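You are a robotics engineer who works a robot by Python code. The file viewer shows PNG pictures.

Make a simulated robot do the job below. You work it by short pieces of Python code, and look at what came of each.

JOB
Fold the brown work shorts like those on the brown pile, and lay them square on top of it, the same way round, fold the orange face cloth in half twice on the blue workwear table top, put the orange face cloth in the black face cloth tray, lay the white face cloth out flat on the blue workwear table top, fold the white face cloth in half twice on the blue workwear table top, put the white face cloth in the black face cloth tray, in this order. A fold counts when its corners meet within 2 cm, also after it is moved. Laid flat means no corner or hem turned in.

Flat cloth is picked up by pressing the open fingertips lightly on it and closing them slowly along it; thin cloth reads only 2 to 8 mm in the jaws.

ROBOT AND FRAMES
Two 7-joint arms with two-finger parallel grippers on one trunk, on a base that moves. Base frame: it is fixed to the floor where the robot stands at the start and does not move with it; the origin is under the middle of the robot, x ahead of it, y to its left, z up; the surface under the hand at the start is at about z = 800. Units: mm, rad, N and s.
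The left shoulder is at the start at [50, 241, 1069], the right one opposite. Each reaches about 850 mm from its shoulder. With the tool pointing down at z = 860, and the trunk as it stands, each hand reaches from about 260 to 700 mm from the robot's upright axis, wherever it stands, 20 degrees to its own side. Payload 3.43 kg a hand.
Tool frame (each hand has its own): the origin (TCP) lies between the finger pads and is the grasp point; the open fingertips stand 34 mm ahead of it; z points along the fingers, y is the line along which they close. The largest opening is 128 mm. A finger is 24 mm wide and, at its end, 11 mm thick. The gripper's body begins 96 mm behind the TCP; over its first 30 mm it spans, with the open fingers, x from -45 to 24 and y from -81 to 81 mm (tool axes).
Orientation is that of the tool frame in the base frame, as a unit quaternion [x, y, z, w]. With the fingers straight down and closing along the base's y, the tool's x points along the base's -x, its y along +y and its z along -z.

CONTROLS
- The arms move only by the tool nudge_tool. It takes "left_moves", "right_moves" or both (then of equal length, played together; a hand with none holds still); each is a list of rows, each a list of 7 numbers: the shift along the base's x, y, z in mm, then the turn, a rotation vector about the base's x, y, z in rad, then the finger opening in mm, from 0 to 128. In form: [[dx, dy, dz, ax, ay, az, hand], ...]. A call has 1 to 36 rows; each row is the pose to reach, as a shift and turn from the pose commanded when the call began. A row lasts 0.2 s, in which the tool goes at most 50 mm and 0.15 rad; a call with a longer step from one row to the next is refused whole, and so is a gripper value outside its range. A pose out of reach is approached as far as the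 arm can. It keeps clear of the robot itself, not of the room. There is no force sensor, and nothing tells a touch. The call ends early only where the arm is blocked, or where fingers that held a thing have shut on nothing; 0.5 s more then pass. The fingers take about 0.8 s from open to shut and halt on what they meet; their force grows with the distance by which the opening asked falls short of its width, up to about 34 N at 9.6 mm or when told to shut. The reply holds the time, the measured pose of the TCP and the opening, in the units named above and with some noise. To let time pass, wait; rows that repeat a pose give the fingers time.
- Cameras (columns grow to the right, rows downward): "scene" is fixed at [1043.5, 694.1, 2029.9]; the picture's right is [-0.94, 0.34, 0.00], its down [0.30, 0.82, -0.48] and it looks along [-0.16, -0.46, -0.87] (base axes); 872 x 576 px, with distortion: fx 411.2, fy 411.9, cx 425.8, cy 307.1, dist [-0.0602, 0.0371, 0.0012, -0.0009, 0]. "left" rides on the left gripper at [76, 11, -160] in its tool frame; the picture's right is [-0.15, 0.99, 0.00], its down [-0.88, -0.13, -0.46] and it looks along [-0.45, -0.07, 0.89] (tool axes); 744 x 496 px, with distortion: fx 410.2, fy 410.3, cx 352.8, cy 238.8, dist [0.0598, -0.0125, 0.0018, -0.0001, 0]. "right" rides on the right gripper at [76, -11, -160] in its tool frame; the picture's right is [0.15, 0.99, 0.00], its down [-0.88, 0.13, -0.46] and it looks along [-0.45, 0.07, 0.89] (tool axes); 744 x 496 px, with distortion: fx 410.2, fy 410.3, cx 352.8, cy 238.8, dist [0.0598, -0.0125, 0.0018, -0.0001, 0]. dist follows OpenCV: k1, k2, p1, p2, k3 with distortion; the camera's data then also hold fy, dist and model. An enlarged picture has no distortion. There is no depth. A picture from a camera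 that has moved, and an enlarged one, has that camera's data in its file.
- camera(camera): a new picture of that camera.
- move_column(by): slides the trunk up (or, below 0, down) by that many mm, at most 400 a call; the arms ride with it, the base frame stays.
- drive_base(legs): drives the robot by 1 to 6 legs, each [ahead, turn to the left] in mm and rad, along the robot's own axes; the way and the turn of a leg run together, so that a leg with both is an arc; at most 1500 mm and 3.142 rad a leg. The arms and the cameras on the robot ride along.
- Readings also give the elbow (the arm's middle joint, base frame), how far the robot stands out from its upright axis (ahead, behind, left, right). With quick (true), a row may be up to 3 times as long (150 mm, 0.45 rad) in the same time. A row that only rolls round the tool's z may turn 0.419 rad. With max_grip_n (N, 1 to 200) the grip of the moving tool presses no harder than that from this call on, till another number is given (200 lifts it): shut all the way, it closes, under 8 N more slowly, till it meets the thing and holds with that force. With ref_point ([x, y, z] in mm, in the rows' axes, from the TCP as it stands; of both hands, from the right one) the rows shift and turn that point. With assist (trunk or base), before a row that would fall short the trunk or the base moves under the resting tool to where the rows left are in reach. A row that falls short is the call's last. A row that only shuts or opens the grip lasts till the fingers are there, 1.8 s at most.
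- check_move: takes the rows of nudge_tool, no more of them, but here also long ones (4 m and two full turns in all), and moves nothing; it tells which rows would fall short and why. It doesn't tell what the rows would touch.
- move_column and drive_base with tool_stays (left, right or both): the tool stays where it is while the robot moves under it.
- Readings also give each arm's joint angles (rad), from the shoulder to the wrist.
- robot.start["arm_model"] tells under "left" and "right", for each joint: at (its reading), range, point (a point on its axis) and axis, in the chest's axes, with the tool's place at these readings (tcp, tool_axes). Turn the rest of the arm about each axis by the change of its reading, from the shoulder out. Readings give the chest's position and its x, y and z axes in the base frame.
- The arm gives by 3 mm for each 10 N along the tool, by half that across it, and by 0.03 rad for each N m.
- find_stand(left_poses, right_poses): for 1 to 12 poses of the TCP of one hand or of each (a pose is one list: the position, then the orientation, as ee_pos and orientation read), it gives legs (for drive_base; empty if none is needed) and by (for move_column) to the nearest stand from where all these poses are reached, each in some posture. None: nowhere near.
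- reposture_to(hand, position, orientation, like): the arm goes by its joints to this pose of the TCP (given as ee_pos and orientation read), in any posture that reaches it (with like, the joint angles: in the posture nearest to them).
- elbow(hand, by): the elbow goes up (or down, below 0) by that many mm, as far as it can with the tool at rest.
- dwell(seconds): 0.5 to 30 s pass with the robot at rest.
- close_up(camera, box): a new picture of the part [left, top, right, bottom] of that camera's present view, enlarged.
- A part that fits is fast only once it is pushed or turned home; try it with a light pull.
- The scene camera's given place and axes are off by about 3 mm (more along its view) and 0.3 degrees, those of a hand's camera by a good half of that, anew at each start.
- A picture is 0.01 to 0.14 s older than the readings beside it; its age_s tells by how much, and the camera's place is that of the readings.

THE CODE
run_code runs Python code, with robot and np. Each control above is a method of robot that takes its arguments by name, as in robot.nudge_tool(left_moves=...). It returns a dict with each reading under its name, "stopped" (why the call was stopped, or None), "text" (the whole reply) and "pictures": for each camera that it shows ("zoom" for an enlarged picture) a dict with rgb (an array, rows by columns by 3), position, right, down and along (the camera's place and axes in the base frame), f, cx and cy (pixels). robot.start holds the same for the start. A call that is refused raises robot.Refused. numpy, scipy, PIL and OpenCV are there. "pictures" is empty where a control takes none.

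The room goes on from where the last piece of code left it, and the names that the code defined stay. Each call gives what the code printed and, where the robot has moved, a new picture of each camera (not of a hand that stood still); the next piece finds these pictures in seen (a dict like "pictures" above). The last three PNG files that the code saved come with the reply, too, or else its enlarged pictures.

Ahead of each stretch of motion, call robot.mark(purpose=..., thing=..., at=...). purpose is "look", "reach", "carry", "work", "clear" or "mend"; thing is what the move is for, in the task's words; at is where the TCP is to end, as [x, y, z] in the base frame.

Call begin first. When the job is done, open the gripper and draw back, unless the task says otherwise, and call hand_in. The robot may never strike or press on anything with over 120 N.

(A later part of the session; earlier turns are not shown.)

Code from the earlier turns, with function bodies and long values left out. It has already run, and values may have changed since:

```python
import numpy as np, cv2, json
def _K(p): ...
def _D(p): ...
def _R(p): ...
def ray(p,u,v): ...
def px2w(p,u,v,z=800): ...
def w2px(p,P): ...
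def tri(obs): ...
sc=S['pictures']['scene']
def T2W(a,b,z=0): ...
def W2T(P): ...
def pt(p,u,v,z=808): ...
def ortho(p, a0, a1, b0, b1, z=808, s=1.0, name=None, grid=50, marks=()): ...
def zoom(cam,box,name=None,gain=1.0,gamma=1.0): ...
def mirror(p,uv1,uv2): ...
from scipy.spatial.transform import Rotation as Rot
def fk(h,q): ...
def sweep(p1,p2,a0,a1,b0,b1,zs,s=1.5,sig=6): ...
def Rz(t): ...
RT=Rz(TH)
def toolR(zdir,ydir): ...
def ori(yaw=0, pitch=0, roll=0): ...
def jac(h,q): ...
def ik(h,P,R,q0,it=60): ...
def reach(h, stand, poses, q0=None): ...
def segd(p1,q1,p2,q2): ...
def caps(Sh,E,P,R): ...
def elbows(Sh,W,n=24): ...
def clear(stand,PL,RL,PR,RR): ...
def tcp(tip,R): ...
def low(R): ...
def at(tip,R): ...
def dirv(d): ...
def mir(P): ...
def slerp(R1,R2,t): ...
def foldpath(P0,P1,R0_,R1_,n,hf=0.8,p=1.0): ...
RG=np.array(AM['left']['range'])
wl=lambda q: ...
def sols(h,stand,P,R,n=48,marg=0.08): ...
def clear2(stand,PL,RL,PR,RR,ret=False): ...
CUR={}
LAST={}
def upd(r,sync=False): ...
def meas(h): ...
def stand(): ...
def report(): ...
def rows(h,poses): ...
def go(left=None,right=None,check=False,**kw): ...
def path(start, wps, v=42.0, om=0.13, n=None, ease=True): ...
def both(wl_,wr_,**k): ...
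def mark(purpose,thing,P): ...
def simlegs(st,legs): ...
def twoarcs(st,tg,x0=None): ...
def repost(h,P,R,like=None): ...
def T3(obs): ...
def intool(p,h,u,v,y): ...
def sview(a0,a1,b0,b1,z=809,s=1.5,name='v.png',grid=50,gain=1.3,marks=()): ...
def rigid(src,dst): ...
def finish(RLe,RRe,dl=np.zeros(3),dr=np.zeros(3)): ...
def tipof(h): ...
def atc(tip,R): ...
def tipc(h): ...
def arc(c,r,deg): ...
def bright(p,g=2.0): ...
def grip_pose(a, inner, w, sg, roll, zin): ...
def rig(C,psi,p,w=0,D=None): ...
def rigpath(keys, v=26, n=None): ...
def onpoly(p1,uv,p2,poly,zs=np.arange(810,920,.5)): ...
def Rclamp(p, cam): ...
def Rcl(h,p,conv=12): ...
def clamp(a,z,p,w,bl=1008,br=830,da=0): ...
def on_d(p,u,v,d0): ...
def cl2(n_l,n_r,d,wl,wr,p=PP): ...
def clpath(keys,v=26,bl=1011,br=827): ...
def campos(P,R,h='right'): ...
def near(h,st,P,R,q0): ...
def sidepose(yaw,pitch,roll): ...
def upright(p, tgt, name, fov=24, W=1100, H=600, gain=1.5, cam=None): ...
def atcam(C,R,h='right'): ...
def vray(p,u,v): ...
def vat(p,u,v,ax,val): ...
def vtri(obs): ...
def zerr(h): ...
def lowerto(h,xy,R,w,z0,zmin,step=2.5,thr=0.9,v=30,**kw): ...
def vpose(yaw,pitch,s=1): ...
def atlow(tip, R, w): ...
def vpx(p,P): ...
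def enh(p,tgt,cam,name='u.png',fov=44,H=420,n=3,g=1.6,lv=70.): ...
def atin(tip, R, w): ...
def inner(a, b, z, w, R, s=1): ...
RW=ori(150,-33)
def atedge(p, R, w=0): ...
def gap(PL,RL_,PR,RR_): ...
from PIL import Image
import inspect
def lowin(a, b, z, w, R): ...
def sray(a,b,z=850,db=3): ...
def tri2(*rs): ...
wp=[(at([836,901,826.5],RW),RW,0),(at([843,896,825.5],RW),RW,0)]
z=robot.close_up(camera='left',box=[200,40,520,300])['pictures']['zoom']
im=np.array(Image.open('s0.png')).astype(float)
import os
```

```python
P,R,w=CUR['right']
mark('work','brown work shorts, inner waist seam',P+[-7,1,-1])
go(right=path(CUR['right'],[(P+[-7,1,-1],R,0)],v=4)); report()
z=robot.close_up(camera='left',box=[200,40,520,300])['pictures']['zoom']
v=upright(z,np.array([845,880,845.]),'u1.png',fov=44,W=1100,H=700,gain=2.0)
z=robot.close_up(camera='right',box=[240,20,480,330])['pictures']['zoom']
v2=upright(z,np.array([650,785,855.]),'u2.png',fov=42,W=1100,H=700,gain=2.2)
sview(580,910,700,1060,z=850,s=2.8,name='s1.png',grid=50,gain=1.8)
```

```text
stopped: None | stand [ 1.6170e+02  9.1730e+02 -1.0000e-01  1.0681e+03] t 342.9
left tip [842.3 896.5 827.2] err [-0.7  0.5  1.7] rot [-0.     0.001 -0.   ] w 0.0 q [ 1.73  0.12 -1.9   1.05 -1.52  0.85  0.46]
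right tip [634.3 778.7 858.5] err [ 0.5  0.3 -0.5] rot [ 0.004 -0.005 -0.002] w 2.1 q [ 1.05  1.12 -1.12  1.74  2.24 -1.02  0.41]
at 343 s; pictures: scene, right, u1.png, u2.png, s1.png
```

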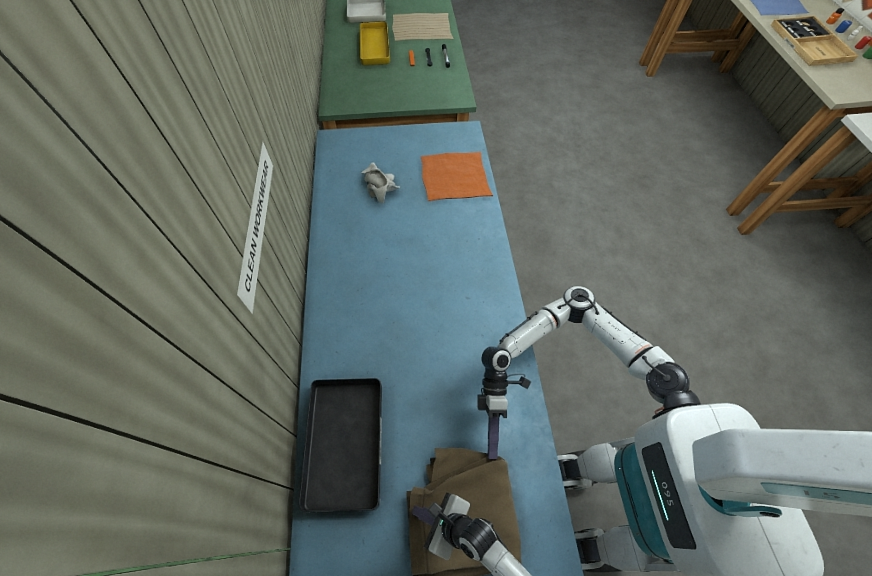

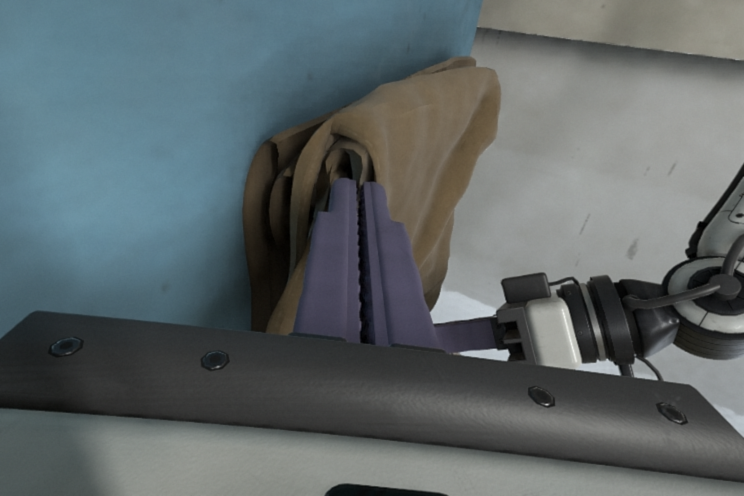

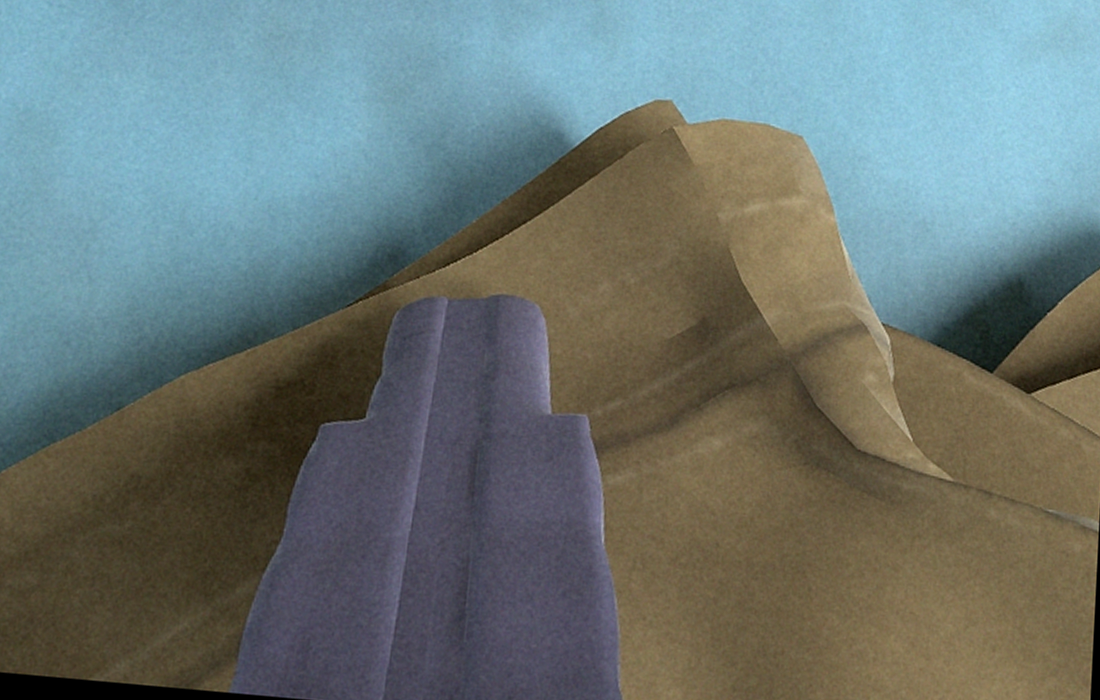

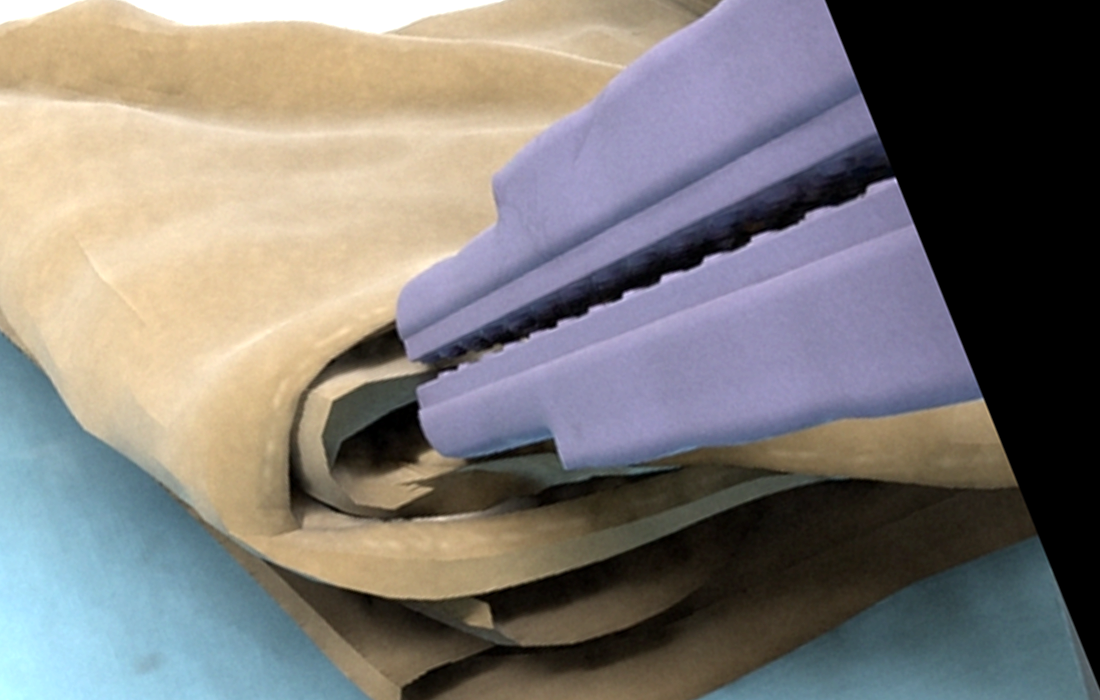

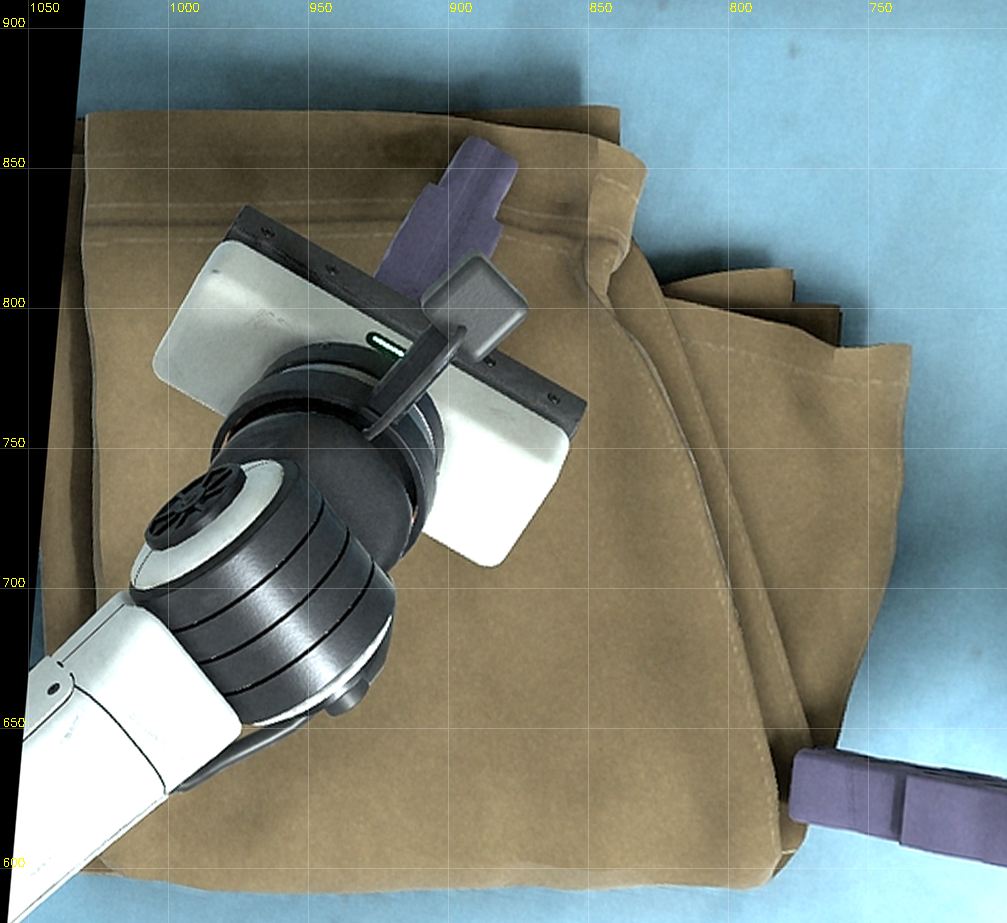

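```python
P,R,w=CUR['right']; zt=R[:,2]
pr=[(P+[1,0,0],R,14)]*3+[(P-zt*7+[1,0,-2],R,14),(P-zt*18+[1,0,-3],R,14),(P-zt*45+[0,0,0],R,16),(P-zt*80+[0,0,12],R,20),(P-zt*105+[0,0,30],R,24)]
PL=CUR['left'][0]
pl=[(PL,RW,0)]*4+[(PL+[0,0,10],RW,0),(PL+[-2,2,35],RW,0),(PL+[-15,12,70],RW,0),(PL+[-35,30,100],RW,0)]
mark('clear','brown work shorts',pr[-1][0])
print(robot.check_move(left_moves=rows('left',pl),right_moves=rows('right',pr))['text'][:200])
go(left=pl,right=pr); report()
z=robot.close_up(camera='left',box=[150,60,600,360])['pictures']['zoom']
v=upright(z,np.array([845,860,845.]),'u1.png',fov=40,W=1100,H=700,gain=2.0)
z=robot.close_up(camera='right',box=[200,20,520,330])['pictures']['zoom']
v2=upright(z,np.array([700,785,850.]),'u2.png',fov=46,W=1100,H=700,gain=2.2)
sview(580,910,700,1060,z=850,s=2.8,name='s1.png',grid=50,gain=1.8)
```

```text
every row is in reach
stopped: None | stand [ 1.6170e+02  9.1730e+02 -1.0000e-01  1.0673e+03] t 345.5
left tip [808.  925.6 926.1] err [ 0.  -0.4  0.6] rot [ 0.001 -0.001  0.   ] w 0.0 q [ 1.92  0.28 -1.84  1.27 -1.47  1.    0.5 ]
right tip [624.3 689.5 944.4] err [-0.2 -0.3 -0.3] rot [ 0.003 -0.003 -0.005] w 24.1 q [ 1.19  1.28 -1.04  1.65  2.4  -1.3   0.39]
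at 346 s; pictures: scene, right, left, u1.png, u2.png, s1.png
```

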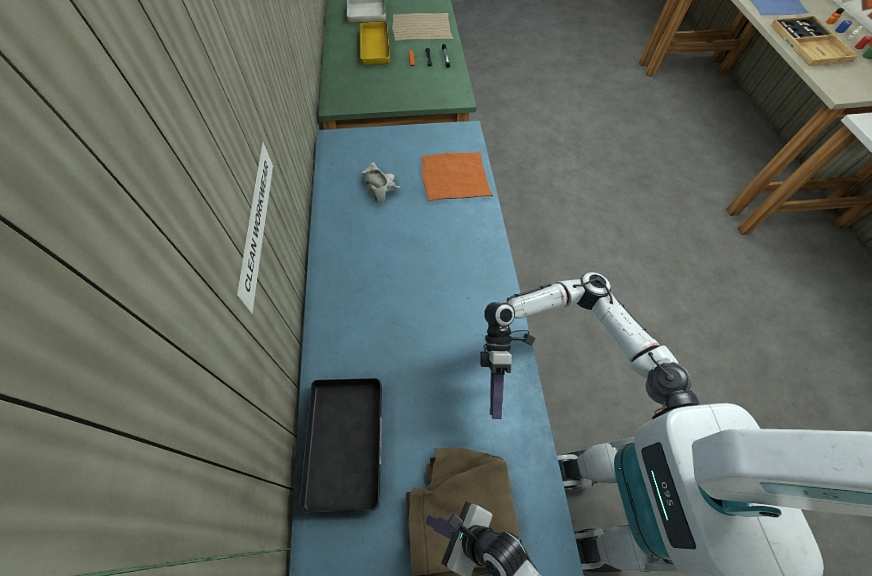

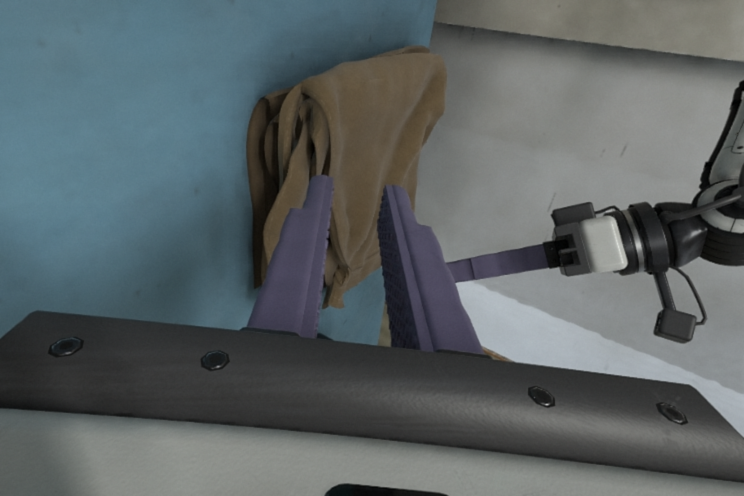

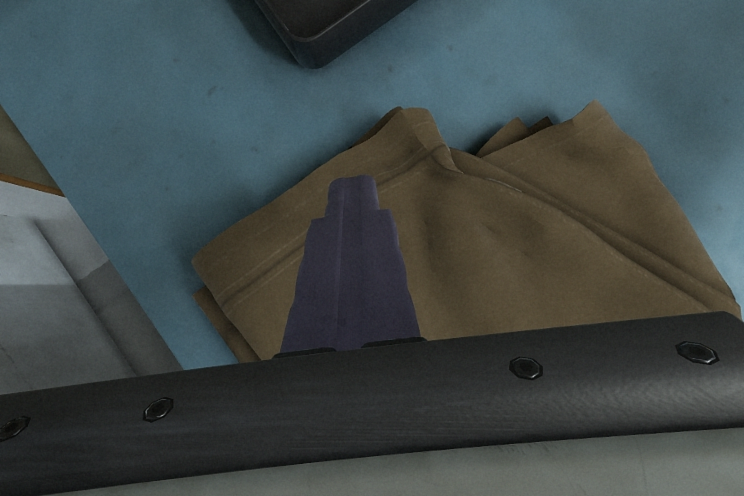

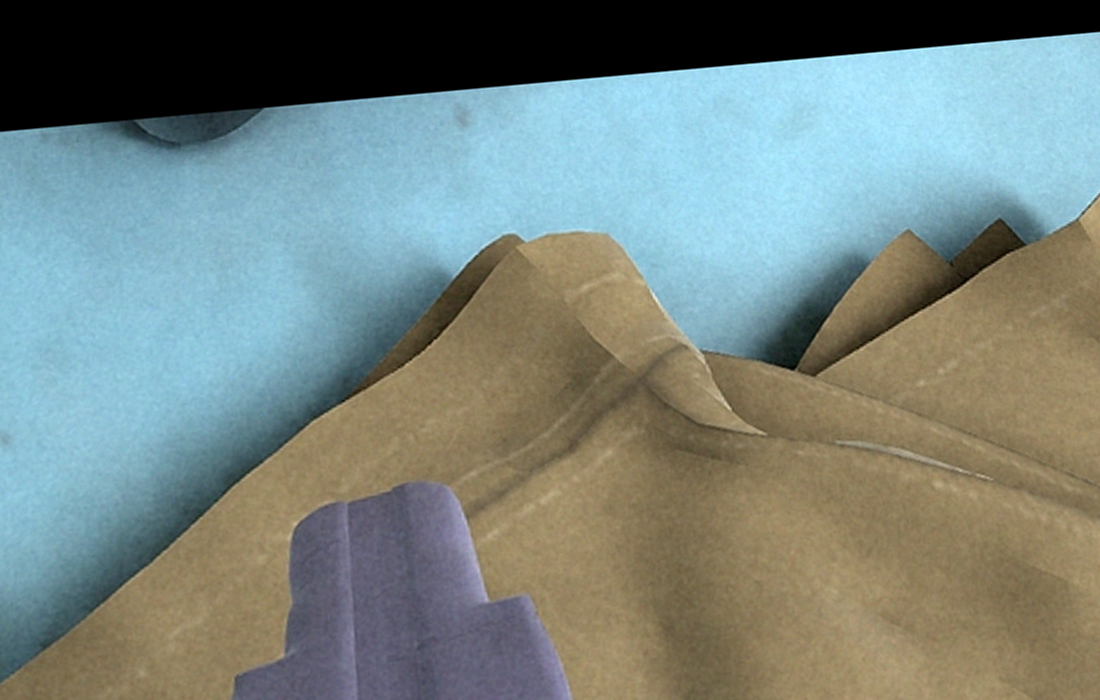

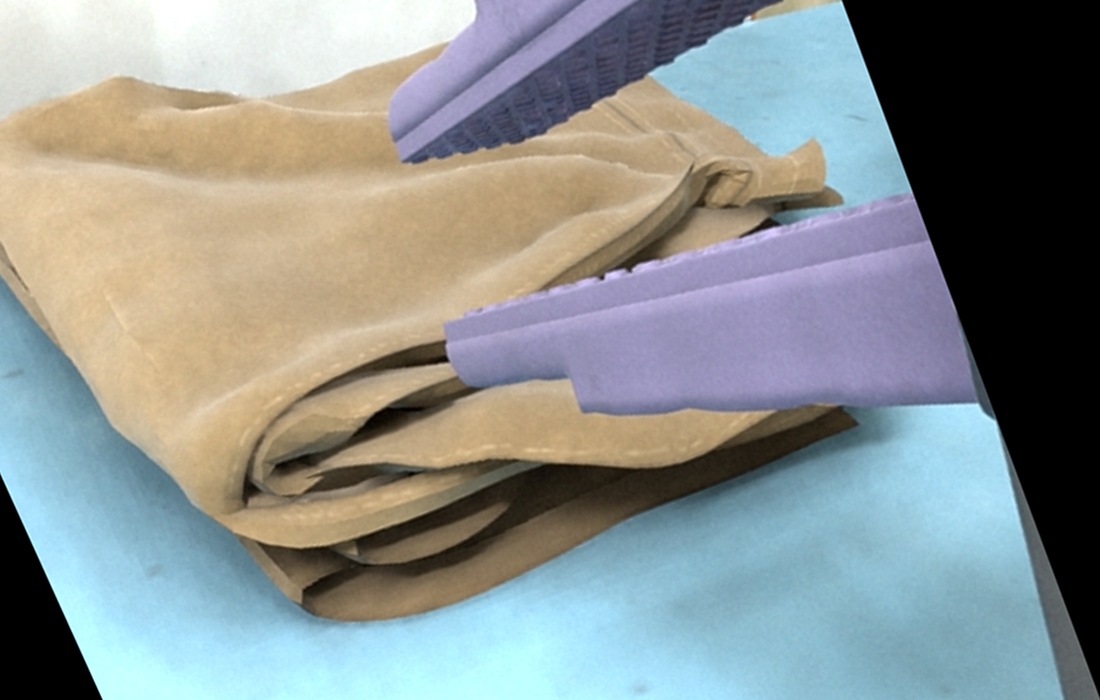

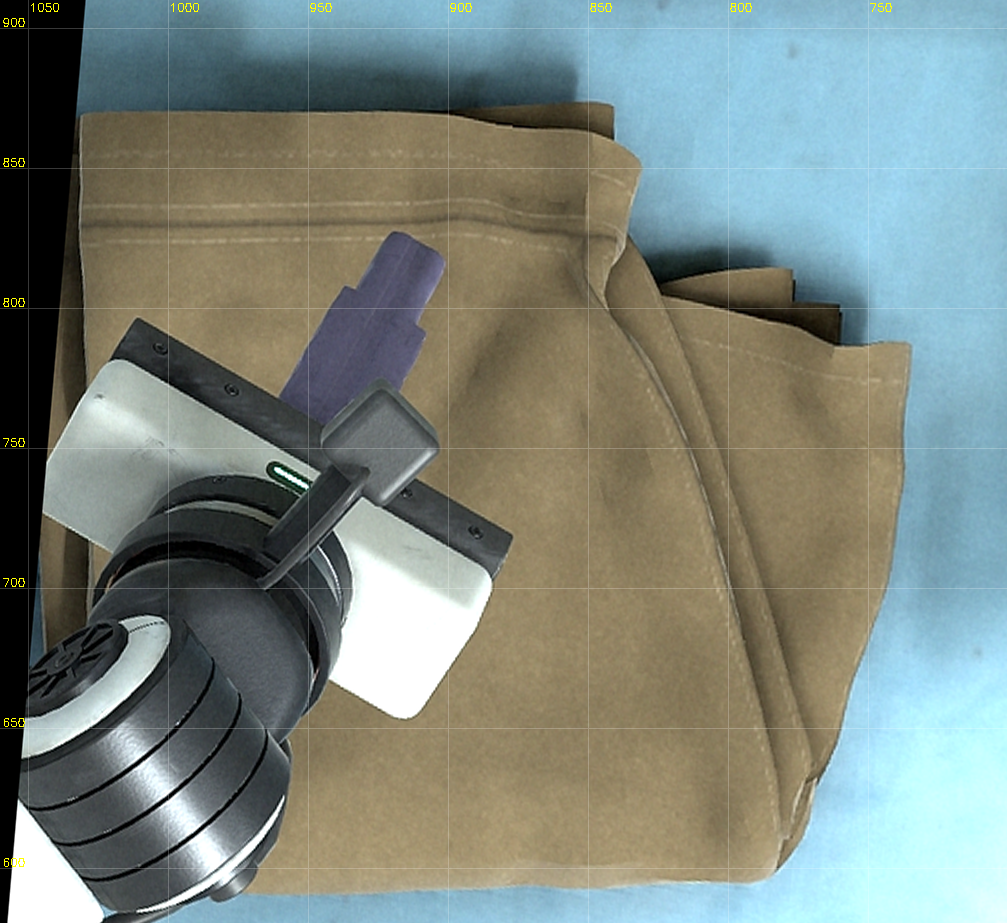

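```python
print('inner',tri2(vray(v,514,234),sray(872.5,841.3),vray(v2,843,203)))
print('top',tri2(vray(v,520,245),sray(862,848.5),vray(v2,818,140)))
print('top end',tri2(vray(v,609,236),sray(852,831)))
z=robot.close_up(camera='right',box=[300,240,380,330])['pictures']['zoom']
v3=upright(z,np.array([855,845,843.]),'u2.png',fov=12,W=1100,H=700,gain=2.2)
```

```text
inner (array([873.2, 842.7, 828.6]), [0.7, 0.2, 0.8])
top (array([862.6, 850.9, 853.8]), [0.6, 1.1, 0.5])
top end (array([852.4, 834.3, 849.2]), [0.6, 0.6])
at 346 s; pictures: u2.png
```

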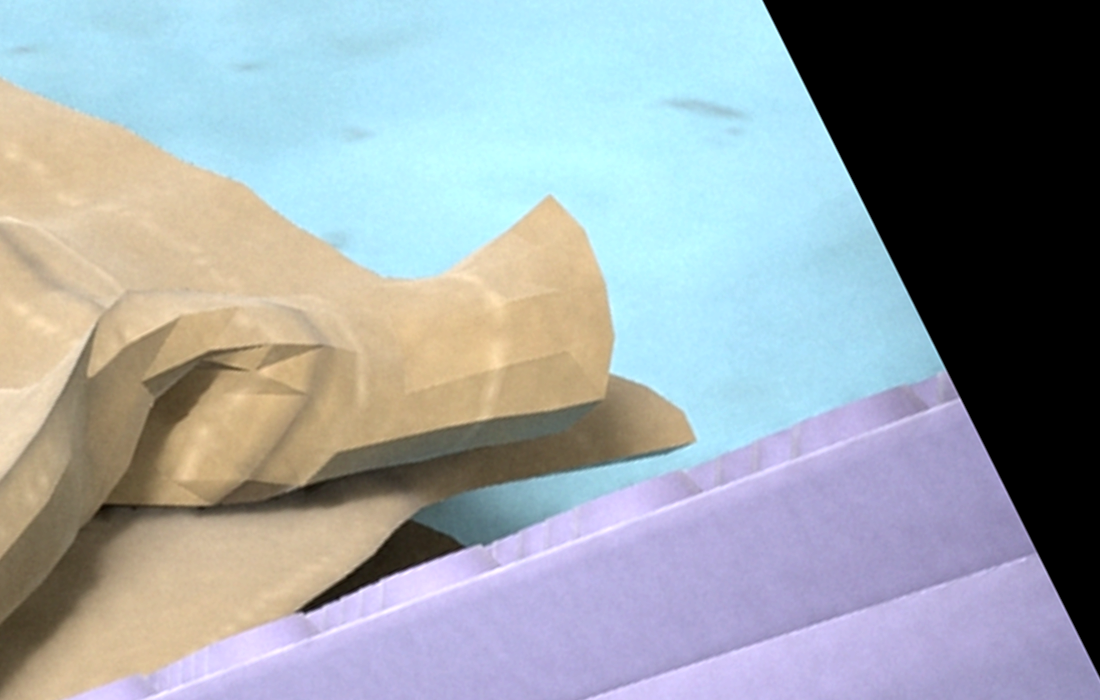

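```python
sview(400,1020,-560,-160,z=803,s=2,name='s1.png',grid=50,gain=1.0)
```

```text
at 346 s; pictures: s1.png
```

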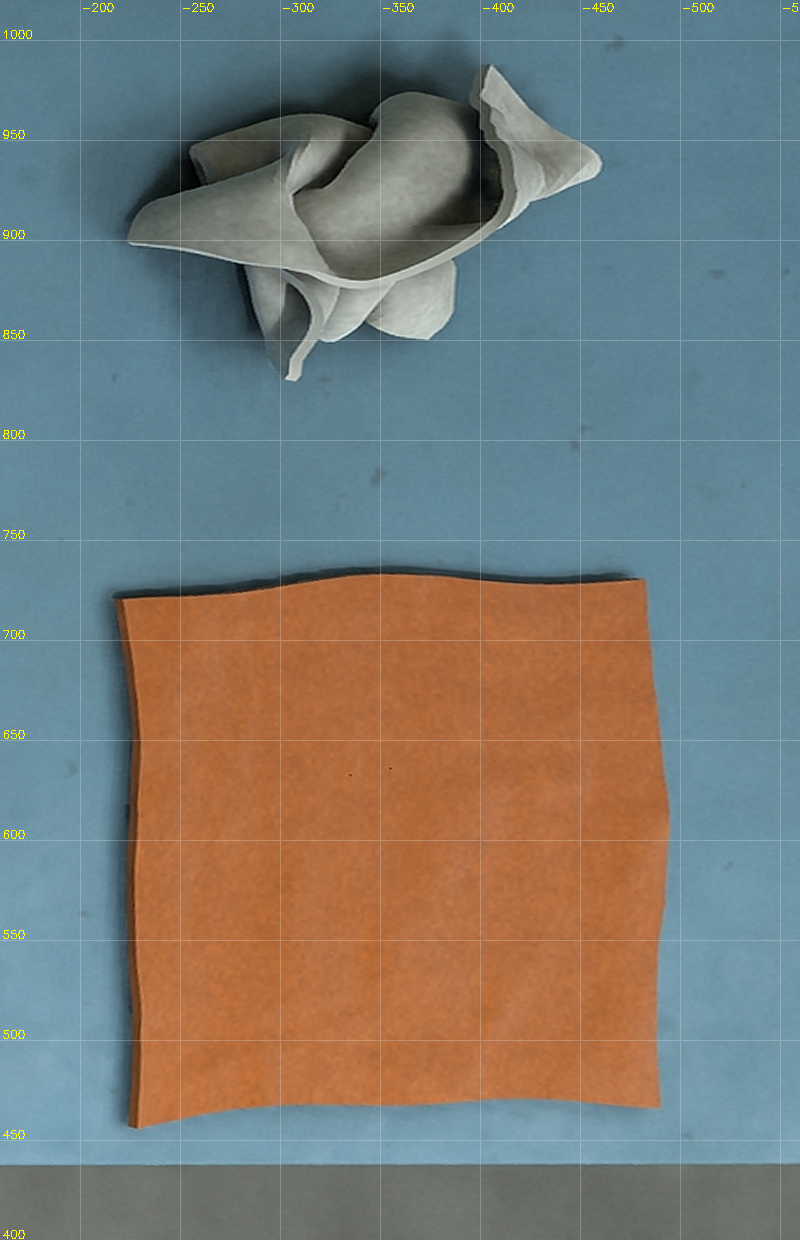

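```python
def RX(d): return Rot.from_rotvec([np.radians(d),0,0]).as_matrix()
def RY(d): return Rot.from_rotvec([0,np.radians(d),0]).as_matrix()
def hp(roll,pitch,yaw=0):
    # hand pointing down and to +a by pitch; roll = yaw of the upright hand (90: camera on -b, 270: camera on +b, 180: camera on top); then turned by yaw
    return Rz(np.radians(yaw))@RY(-pitch)@ori(roll,0)
print(hp(90,50).round(2))
def chain(h,st,poses,q0):
    out=[]
    for nm,P,R in poses:
        s=near(h,st,P,R,q0)
        if s is None: print(h,nm,'none'); continue
        q0=s[0]; print(h,nm,q0.round(2),'elbow',s[1].round(0),'wrist',(P-236*R[:,2]-[st[0],st[1],0]).round(0))
    return q0
for st in ([30,-400,0,1068],[30,-440,0,1068]):
    print(st)
    L=[('pinch',atc([590,-250,805],hp(270,0)),hp(270,0)),('lift',atc([610,-250,920],hp(270,10)),hp(270,10)),('lay',atc([500,-250,815],hp(270,55)),hp(270,55)),
       ('mid',atc([500,-355,930],hp(180,55)),hp(180,55)),('end',atc([505,-465,825],hp(90,55)),hp(90,55)),('edge',atc([428,-420,810],hp(90,52)),hp(90,52))]
    chain('left',st,L,np.array([1.9,.3,-1.8,1.3,-1.3,1.2,2.6]))
    Rr=[('pinch',atc([598,-467,805],hp(270,0)),hp(270,0)),('lift',atc([618,-467,920],hp(270,10)),hp(270,10)),('lay',atc([508,-467,815],hp(270,55)),hp(270,55))]
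    chain('right',st,Rr,np.array([1.9,.3,-1.8,1.3,-1.3,1.2,-0.4]))
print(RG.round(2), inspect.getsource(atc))
```

```text
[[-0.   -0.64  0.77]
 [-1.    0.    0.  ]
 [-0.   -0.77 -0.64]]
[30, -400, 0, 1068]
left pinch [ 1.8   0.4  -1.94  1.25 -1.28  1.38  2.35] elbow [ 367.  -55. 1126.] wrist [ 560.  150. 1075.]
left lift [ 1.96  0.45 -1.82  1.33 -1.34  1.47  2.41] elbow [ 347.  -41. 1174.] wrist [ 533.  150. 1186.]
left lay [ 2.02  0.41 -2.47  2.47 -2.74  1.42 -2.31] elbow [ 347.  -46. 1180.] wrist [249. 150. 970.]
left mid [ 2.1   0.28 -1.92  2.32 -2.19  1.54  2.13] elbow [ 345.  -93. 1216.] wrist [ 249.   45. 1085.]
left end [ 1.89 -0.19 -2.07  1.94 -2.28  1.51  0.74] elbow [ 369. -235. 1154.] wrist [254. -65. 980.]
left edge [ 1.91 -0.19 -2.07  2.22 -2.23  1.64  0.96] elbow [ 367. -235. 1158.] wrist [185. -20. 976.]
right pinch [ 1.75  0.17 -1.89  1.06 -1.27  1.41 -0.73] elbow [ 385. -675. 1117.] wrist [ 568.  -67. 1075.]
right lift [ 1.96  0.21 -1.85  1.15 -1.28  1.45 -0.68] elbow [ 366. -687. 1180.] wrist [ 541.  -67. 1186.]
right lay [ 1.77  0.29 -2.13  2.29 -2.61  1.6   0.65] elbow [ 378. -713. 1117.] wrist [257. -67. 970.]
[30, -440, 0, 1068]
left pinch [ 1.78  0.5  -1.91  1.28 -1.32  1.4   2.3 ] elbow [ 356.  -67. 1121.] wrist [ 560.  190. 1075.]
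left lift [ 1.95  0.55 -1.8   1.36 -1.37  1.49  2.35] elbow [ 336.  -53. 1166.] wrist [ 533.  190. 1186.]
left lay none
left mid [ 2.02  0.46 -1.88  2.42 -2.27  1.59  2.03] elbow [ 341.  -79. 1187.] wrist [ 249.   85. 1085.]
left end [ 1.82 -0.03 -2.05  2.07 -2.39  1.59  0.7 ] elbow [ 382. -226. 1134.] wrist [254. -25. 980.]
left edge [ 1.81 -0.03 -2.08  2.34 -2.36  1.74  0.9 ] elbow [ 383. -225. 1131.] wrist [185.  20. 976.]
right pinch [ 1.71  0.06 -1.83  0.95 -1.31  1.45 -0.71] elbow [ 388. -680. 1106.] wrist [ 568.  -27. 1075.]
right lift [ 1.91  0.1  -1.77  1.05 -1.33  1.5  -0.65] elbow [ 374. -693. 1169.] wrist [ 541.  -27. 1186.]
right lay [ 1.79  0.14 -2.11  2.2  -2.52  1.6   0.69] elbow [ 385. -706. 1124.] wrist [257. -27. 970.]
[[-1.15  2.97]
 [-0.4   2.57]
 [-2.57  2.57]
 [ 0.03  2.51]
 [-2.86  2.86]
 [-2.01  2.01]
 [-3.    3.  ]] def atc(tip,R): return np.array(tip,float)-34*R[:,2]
at 346 s; pictures: none, as the robot has not moved
```

```python
S1=np.array([30,-325.]); st=stand(); off=st[:2]-S1
RP=hp(90,0)
wl_=[(atc([590+off[0],-249+off[1],935],RP),RP,84)]; wr_=[(atc([598+off[0],-473+off[1],935],RP),RP,84)]
pl,pr=both(wl_,wr_,v=45,om=.14)
print(len(pl),robot.check_move(left_moves=rows('left',pl),right_moves=rows('right',pr))['text'][:400], min(gap(a[0],a[1],b[0],b[1]) for a,b in zip(pl,pr)))
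print(min((p[0]+34*p[1][:,2])[2] for p in pl+pr))
from scipy.optimize import least_squares
f=lambda x:simlegs(st,[(-110,-x[0]),(x[1],0),(90,x[0]-np.radians(st[2]))])[-1,:2]-S1
x=least_squares(f,[1.65,1200]).x; legs=[[-110.,-float(x[0])],[float(x[1]),0.],[90.,float(x[0]-np.radians(st[2]))]]; print(legs)
tr=simlegs(st,legs); print(tr[[9,19,39,49,59]].round(0))
print({k:v for k,v in LAST.items() if 'stands' in k or 'out' in k})
```

```text
16 every row is in reach 108.47378715616045
931.9055804075912
[[-110.0, -1.6641748502889693], [1261.2269934486555, 0.0], [90.0, 1.6659201795409635]]
[[ 113.  939.  -48.]
 [  96.  990.  -95.]
 [ -24. -266.  -95.]
 [ -10. -307.  -48.]
 [  30. -325.   -0.]]
{"left joints allow a turn about the tool's z of": [3.491, -2.793], "right joints allow a turn about the tool's z of": [2.618, -3.491], 'stands out': [670.0, 280.0, 380.0, 600.0]}
at 346 s; pictures: scene
```

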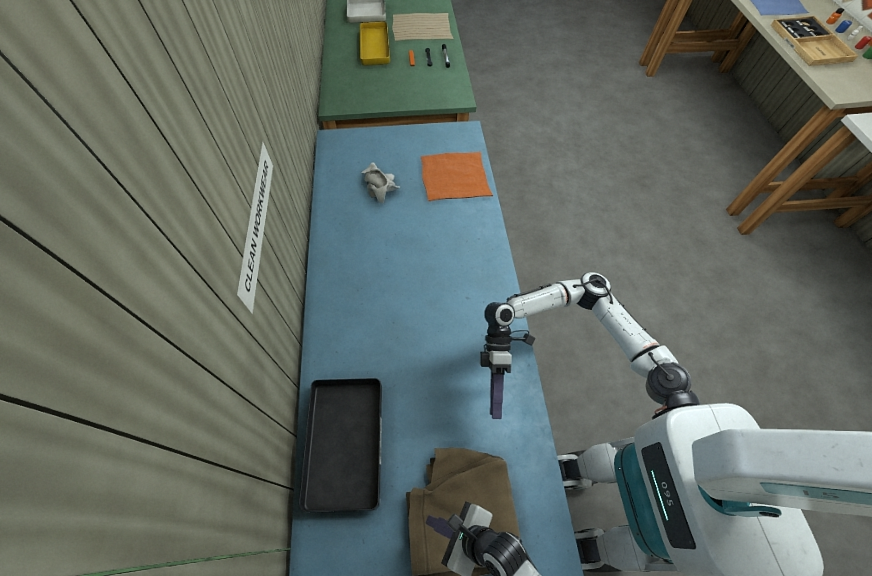

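```python
mark('reach','orange face cloth',atc([598,-473,935],RP))
go(left=pl,right=pr); report()
sview(560,920,700,1080,z=850,s=2.0,name='s1.png',grid=50,gain=1.8)
st=stand()
f=lambda x:simlegs(st,[(-200,-x[0]),(x[1],0),(110,x[0]-np.radians(st[2]))])[-1,:2]-S1
x=least_squares(f,[1.65,1200]).x; legs=[[-200.,-float(x[0])],[float(x[1]),0.],[110.,float(x[0]-np.radians(st[2]))]]; print(legs)
r=robot.drive_base(legs=legs); upd(r,True); print(r['stopped']); report()
```

```text
stopped: None | stand [ 1.6170e+02  9.1730e+02 -1.0000e-01  1.0669e+03] t 349.3
left tip [721.6 992.9 935.7] err [-0.1 -0.4  0.7] rot [0.001 0.002 0.001] w 84.0 q [ 1.93  0.18 -1.76  1.   -1.21  1.66 -0.77]
right tip [729.6 769.2 935.3] err [-0.1 -0.1  0.3] rot [-0.001 -0.002 -0.004] w 84.2 q [ 1.73  0.35 -1.37  1.08  1.58 -1.87 -0.82]
[[-200.0, -1.6278919923000648], [1303.18535557185, 0.0], [110.0, 1.629637321552059]]
None
stopped: None | stand [  41.6 -311.2    3.5 1066.9] t 364.0
left tip [ 593.8 -202.6  935.3] err [0. 0. 0.] rot [0. 0. 0.] w 84.0 q [ 1.93  0.18 -1.76  1.   -1.21  1.66 -0.77]
right tip [ 614.1 -425.8  934.3] err [0. 0. 0.] rot [0. 0. 0.] w 84.2 q [ 1.72  0.35 -1.36  1.08  1.58 -1.87 -0.83]
at 364 s; pictures: scene, right, left, s1.png
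```

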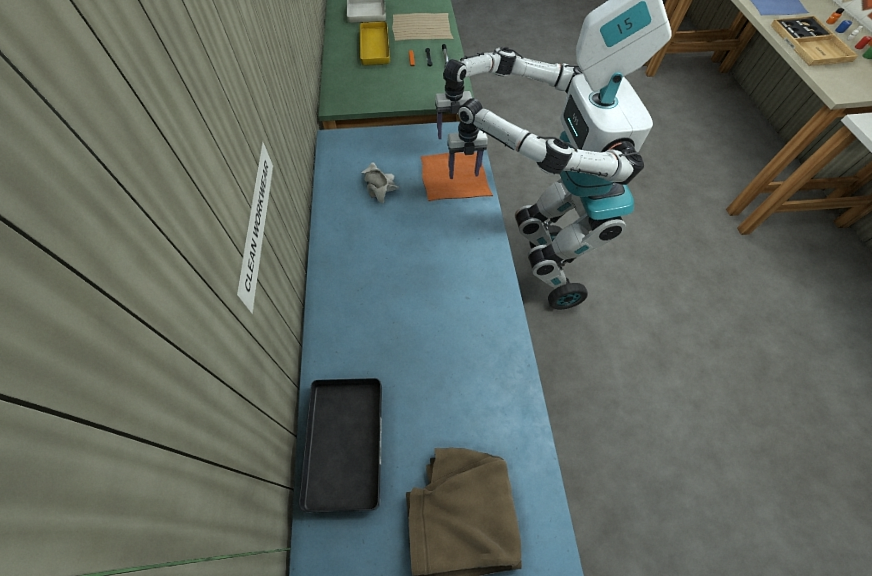

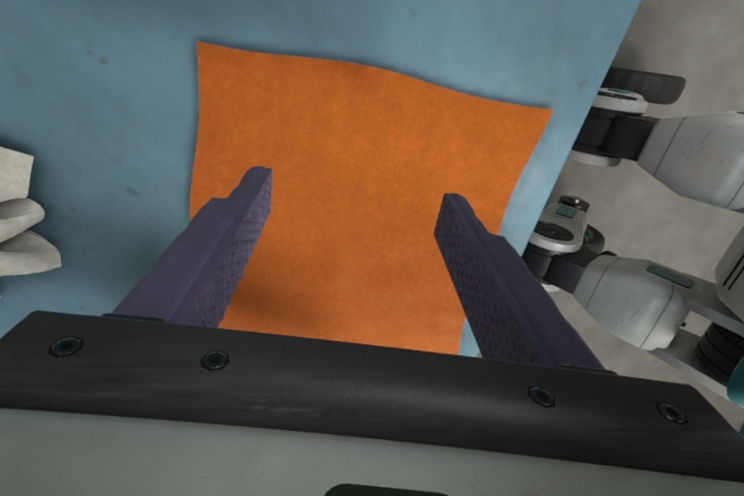

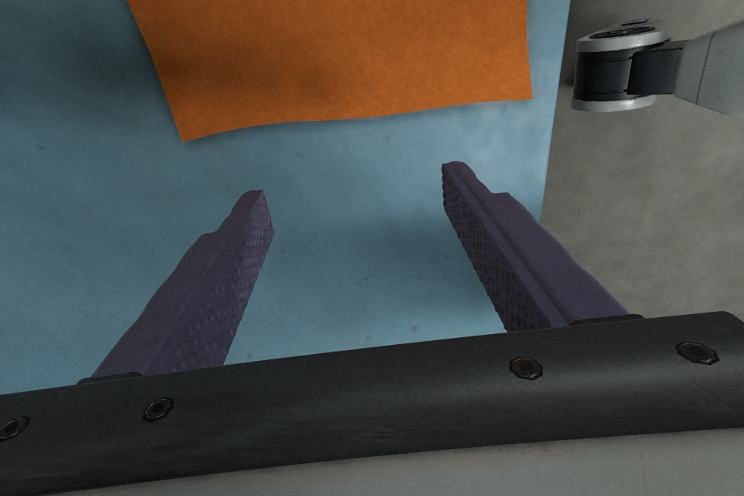

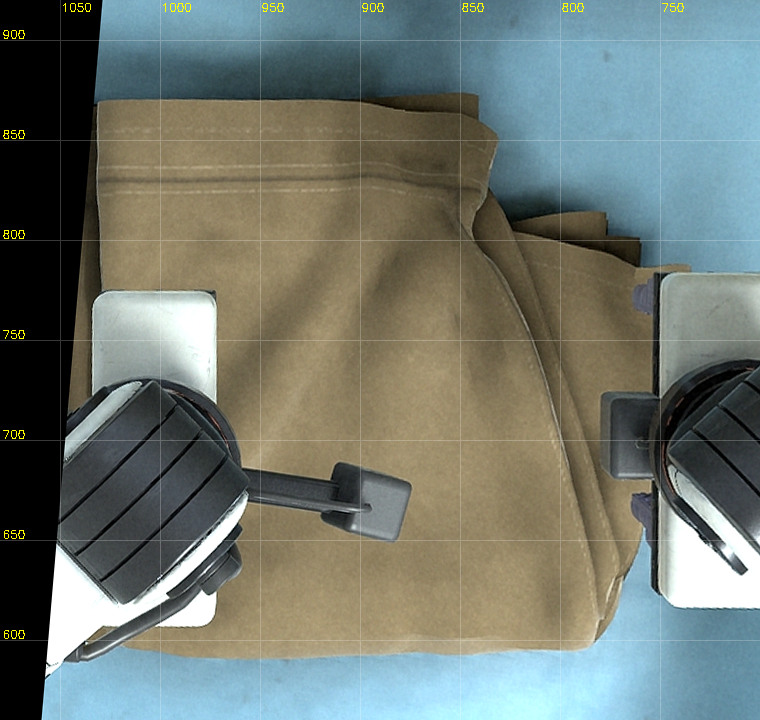

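```python
pL=seen['left']; pR=seen['right']
ortho(pR,420,780,-530,-180,z=805,s=2.2,name='a.png',grid=50)
ortho(pL,420,780,-380,-180,z=805,s=2.2,name='b.png',grid=50)
zo=sview(420,780,-530,-180,z=805,s=2.2,name='c.png',grid=50,gain=1.0)
print(pt(pR,197.5,41.5,805),pt(pR,551.5,109.5,805),pt(pL,185,141.5,805),pt(pL,531.5,98.5,805))
```

```text
[ 734.1 -468.   805. ] [ 473.1 -476.7  805. ] [ 724.7 -210.5  805. ] [ 458.3 -219.8  805. ]
at 364 s; pictures: a.png, b.png, c.png
```

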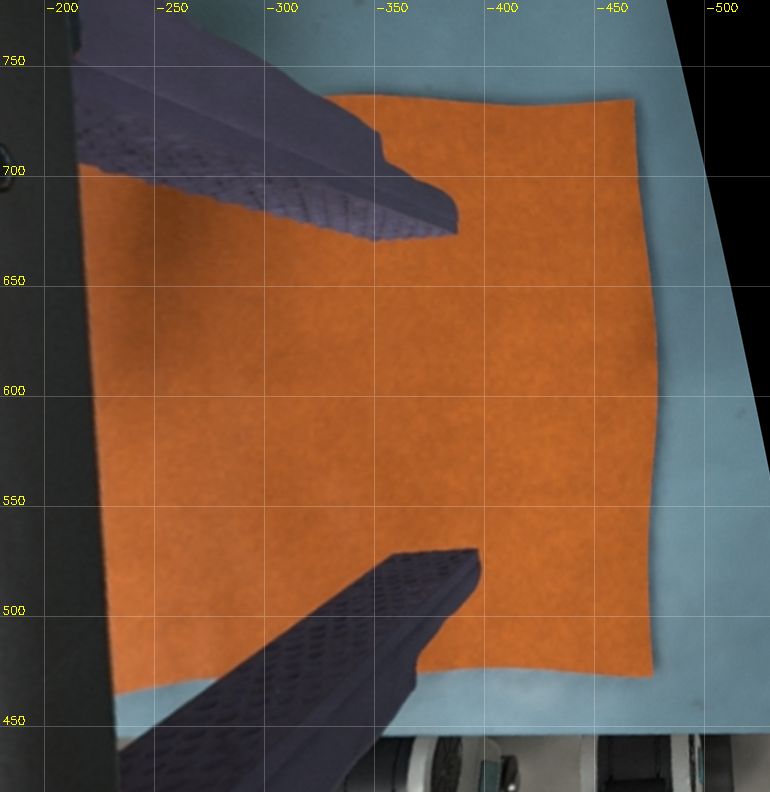

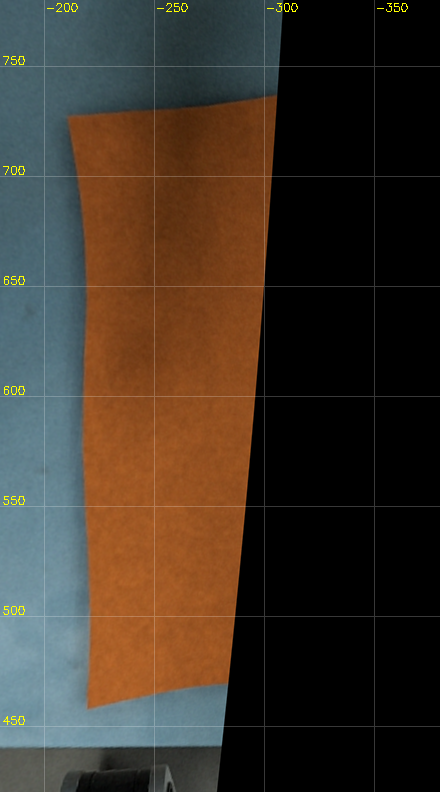

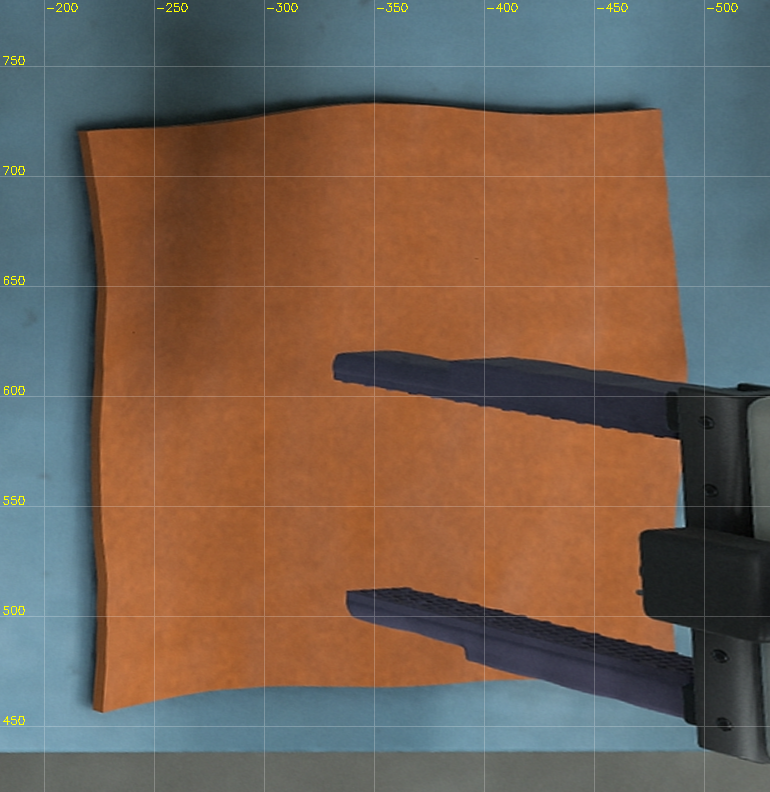

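```python
RP=hp(90,0,2.2); W0=76
GL=np.array([593.4,-238.]); GR=np.array([602.7,-458.])
mark('reach','orange face cloth',atc([*GR,803],RP))
pl,pr=both([(atc([*GL,835],RP),RP,W0),(atc([*GL,806],RP),RP,W0)],[(atc([*GR,835],RP),RP,W0),(atc([*GR,806],RP),RP,W0)],v=32)
pl+=[(atc([*GL,803],RP),RP,W0)]; pr+=[(atc([*GR,803],RP),RP,W0)]
print(robot.check_move(left_moves=rows('left',pl),right_moves=rows('right',pr))['text'][:300])
go(left=pl,right=pr); report()
```

```text
every row is in reach
stopped: None | stand [  41.6 -311.2    3.5 1066.9] t 365.8
left tip [ 593.1 -237.8  804.4] err [-0.3  0.2  1.4] rot [ 0.003  0.    -0.002] w 76.0 q [ 1.72  0.12 -1.83  1.05 -1.32  1.44 -0.7 ]
right tip [ 602.8 -457.9  804.5] err [0.1 0.1 1.5] rot [ 0.    -0.003  0.002] w 76.0 q [ 1.5   0.52 -1.43  1.31  1.48 -1.66 -0.77]
at 366 s; pictures: scene, right, left
```

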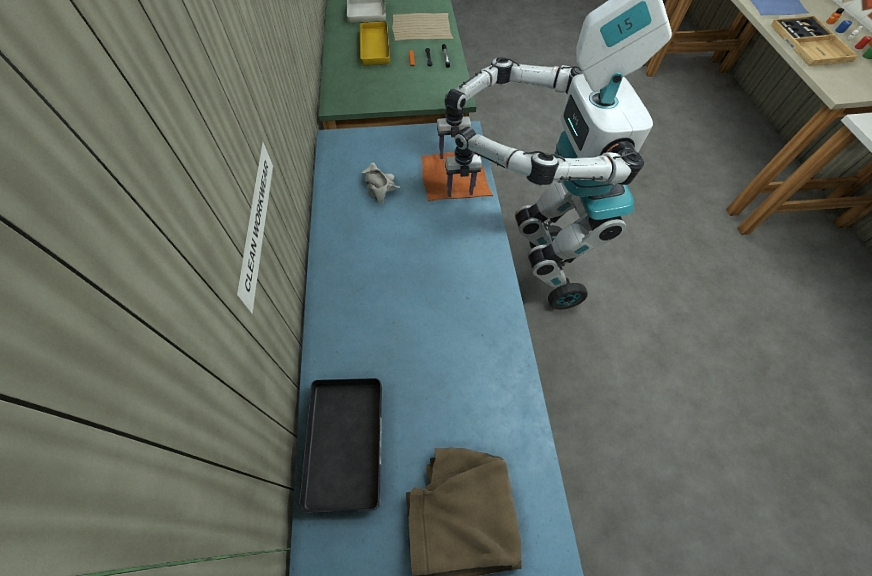

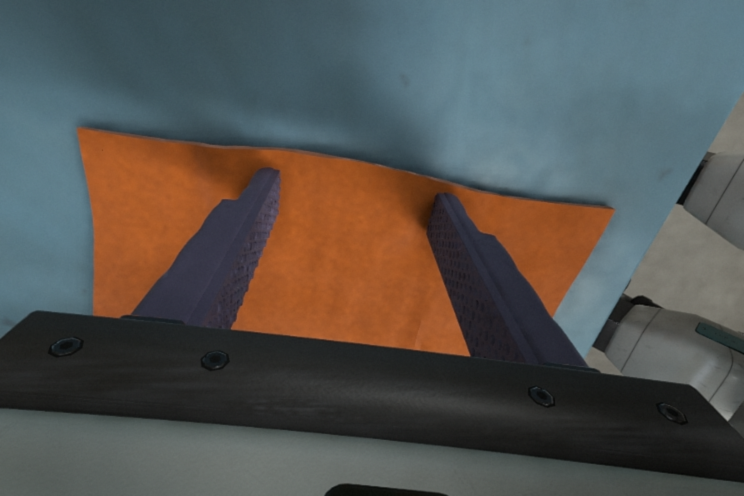

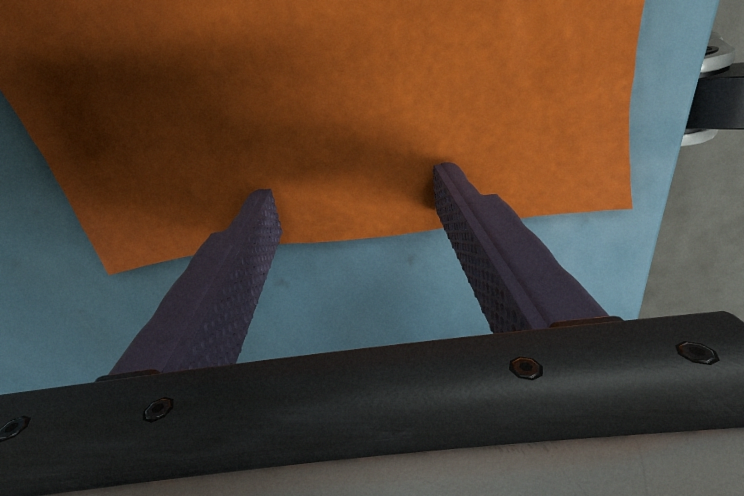

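```python
pL2=seen['left']; pR2=seen['right']
def rr(p,u,v):
    o,d=ray(p,u,v); return W2T(o),RT.T@d
c=[tri2(rr(pR2,77.5,127.5),rr(pR,197.5,41.5)),tri2(rr(pR2,613,208.5),rr(pR,551.5,109.5)),tri2(rr(pL2,110.5,275),rr(pL,185,141.5)),tri2(rr(pL2,632,208),rr(pL,531.5,98.5))]
for x in c: print(x)
print(pt(pR2,77.5,127.5,806),pt(pR2,613,208.5,806),pt(pL2,110.5,275,806),pt(pL2,632,208,806))
```

```text
(array([ 735.1, -467.2,  800.5]), [0.5, 0.5])
(array([ 471. , -476.1,  800.1]), [0.3, 0.3])
(array([ 721.3, -212.7,  814. ]), [0.4, 0.4])
(array([ 460.9, -221.7,  813.1]), [0.7, 0.7])
[ 731.5 -468.6  806. ] [ 475.6 -477.6  806. ] [ 727.6 -208.6  806. ] [ 455.5 -218.5  806. ]
at 366 s; pictures: none, as the robot has not moved
```

```python
ws=[66,55,44,34,25,17,9,0,0]; zs=[803,803.1,803,803.1,803.2,803.5,804,805,806]
mark('work','orange face cloth',atc([*GR,806],RP))
go(left=[(atc([*GL,z],RP),RP,w) for z,w in zip(zs,ws)],right=[(atc([*GR,z],RP),RP,w) for z,w in zip(zs,ws)],max_grip_n=18); report()
sview(420,780,-530,-180,z=805,s=2.2,name='c.png',grid=50,gain=1.0)
```

```text
stopped: None | stand [  41.6 -311.2    3.5 1066.8] t 389.1
left tip [ 593.4 -237.8  806.1] err [-0.   0.2  0.1] rot [ 0.006 -0.002 -0.003] w 7.6 q [ 1.73  0.12 -1.83  1.06 -1.32  1.44 -0.7 ]
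right tip [ 602.  -457.6  806.1] err [-0.7  0.4  0.1] rot [-0.002 -0.003  0.002] w 7.6 q [ 1.5   0.52 -1.42  1.32  1.48 -1.66 -0.76]
at 389 s; pictures: scene, right, left, c.png
```

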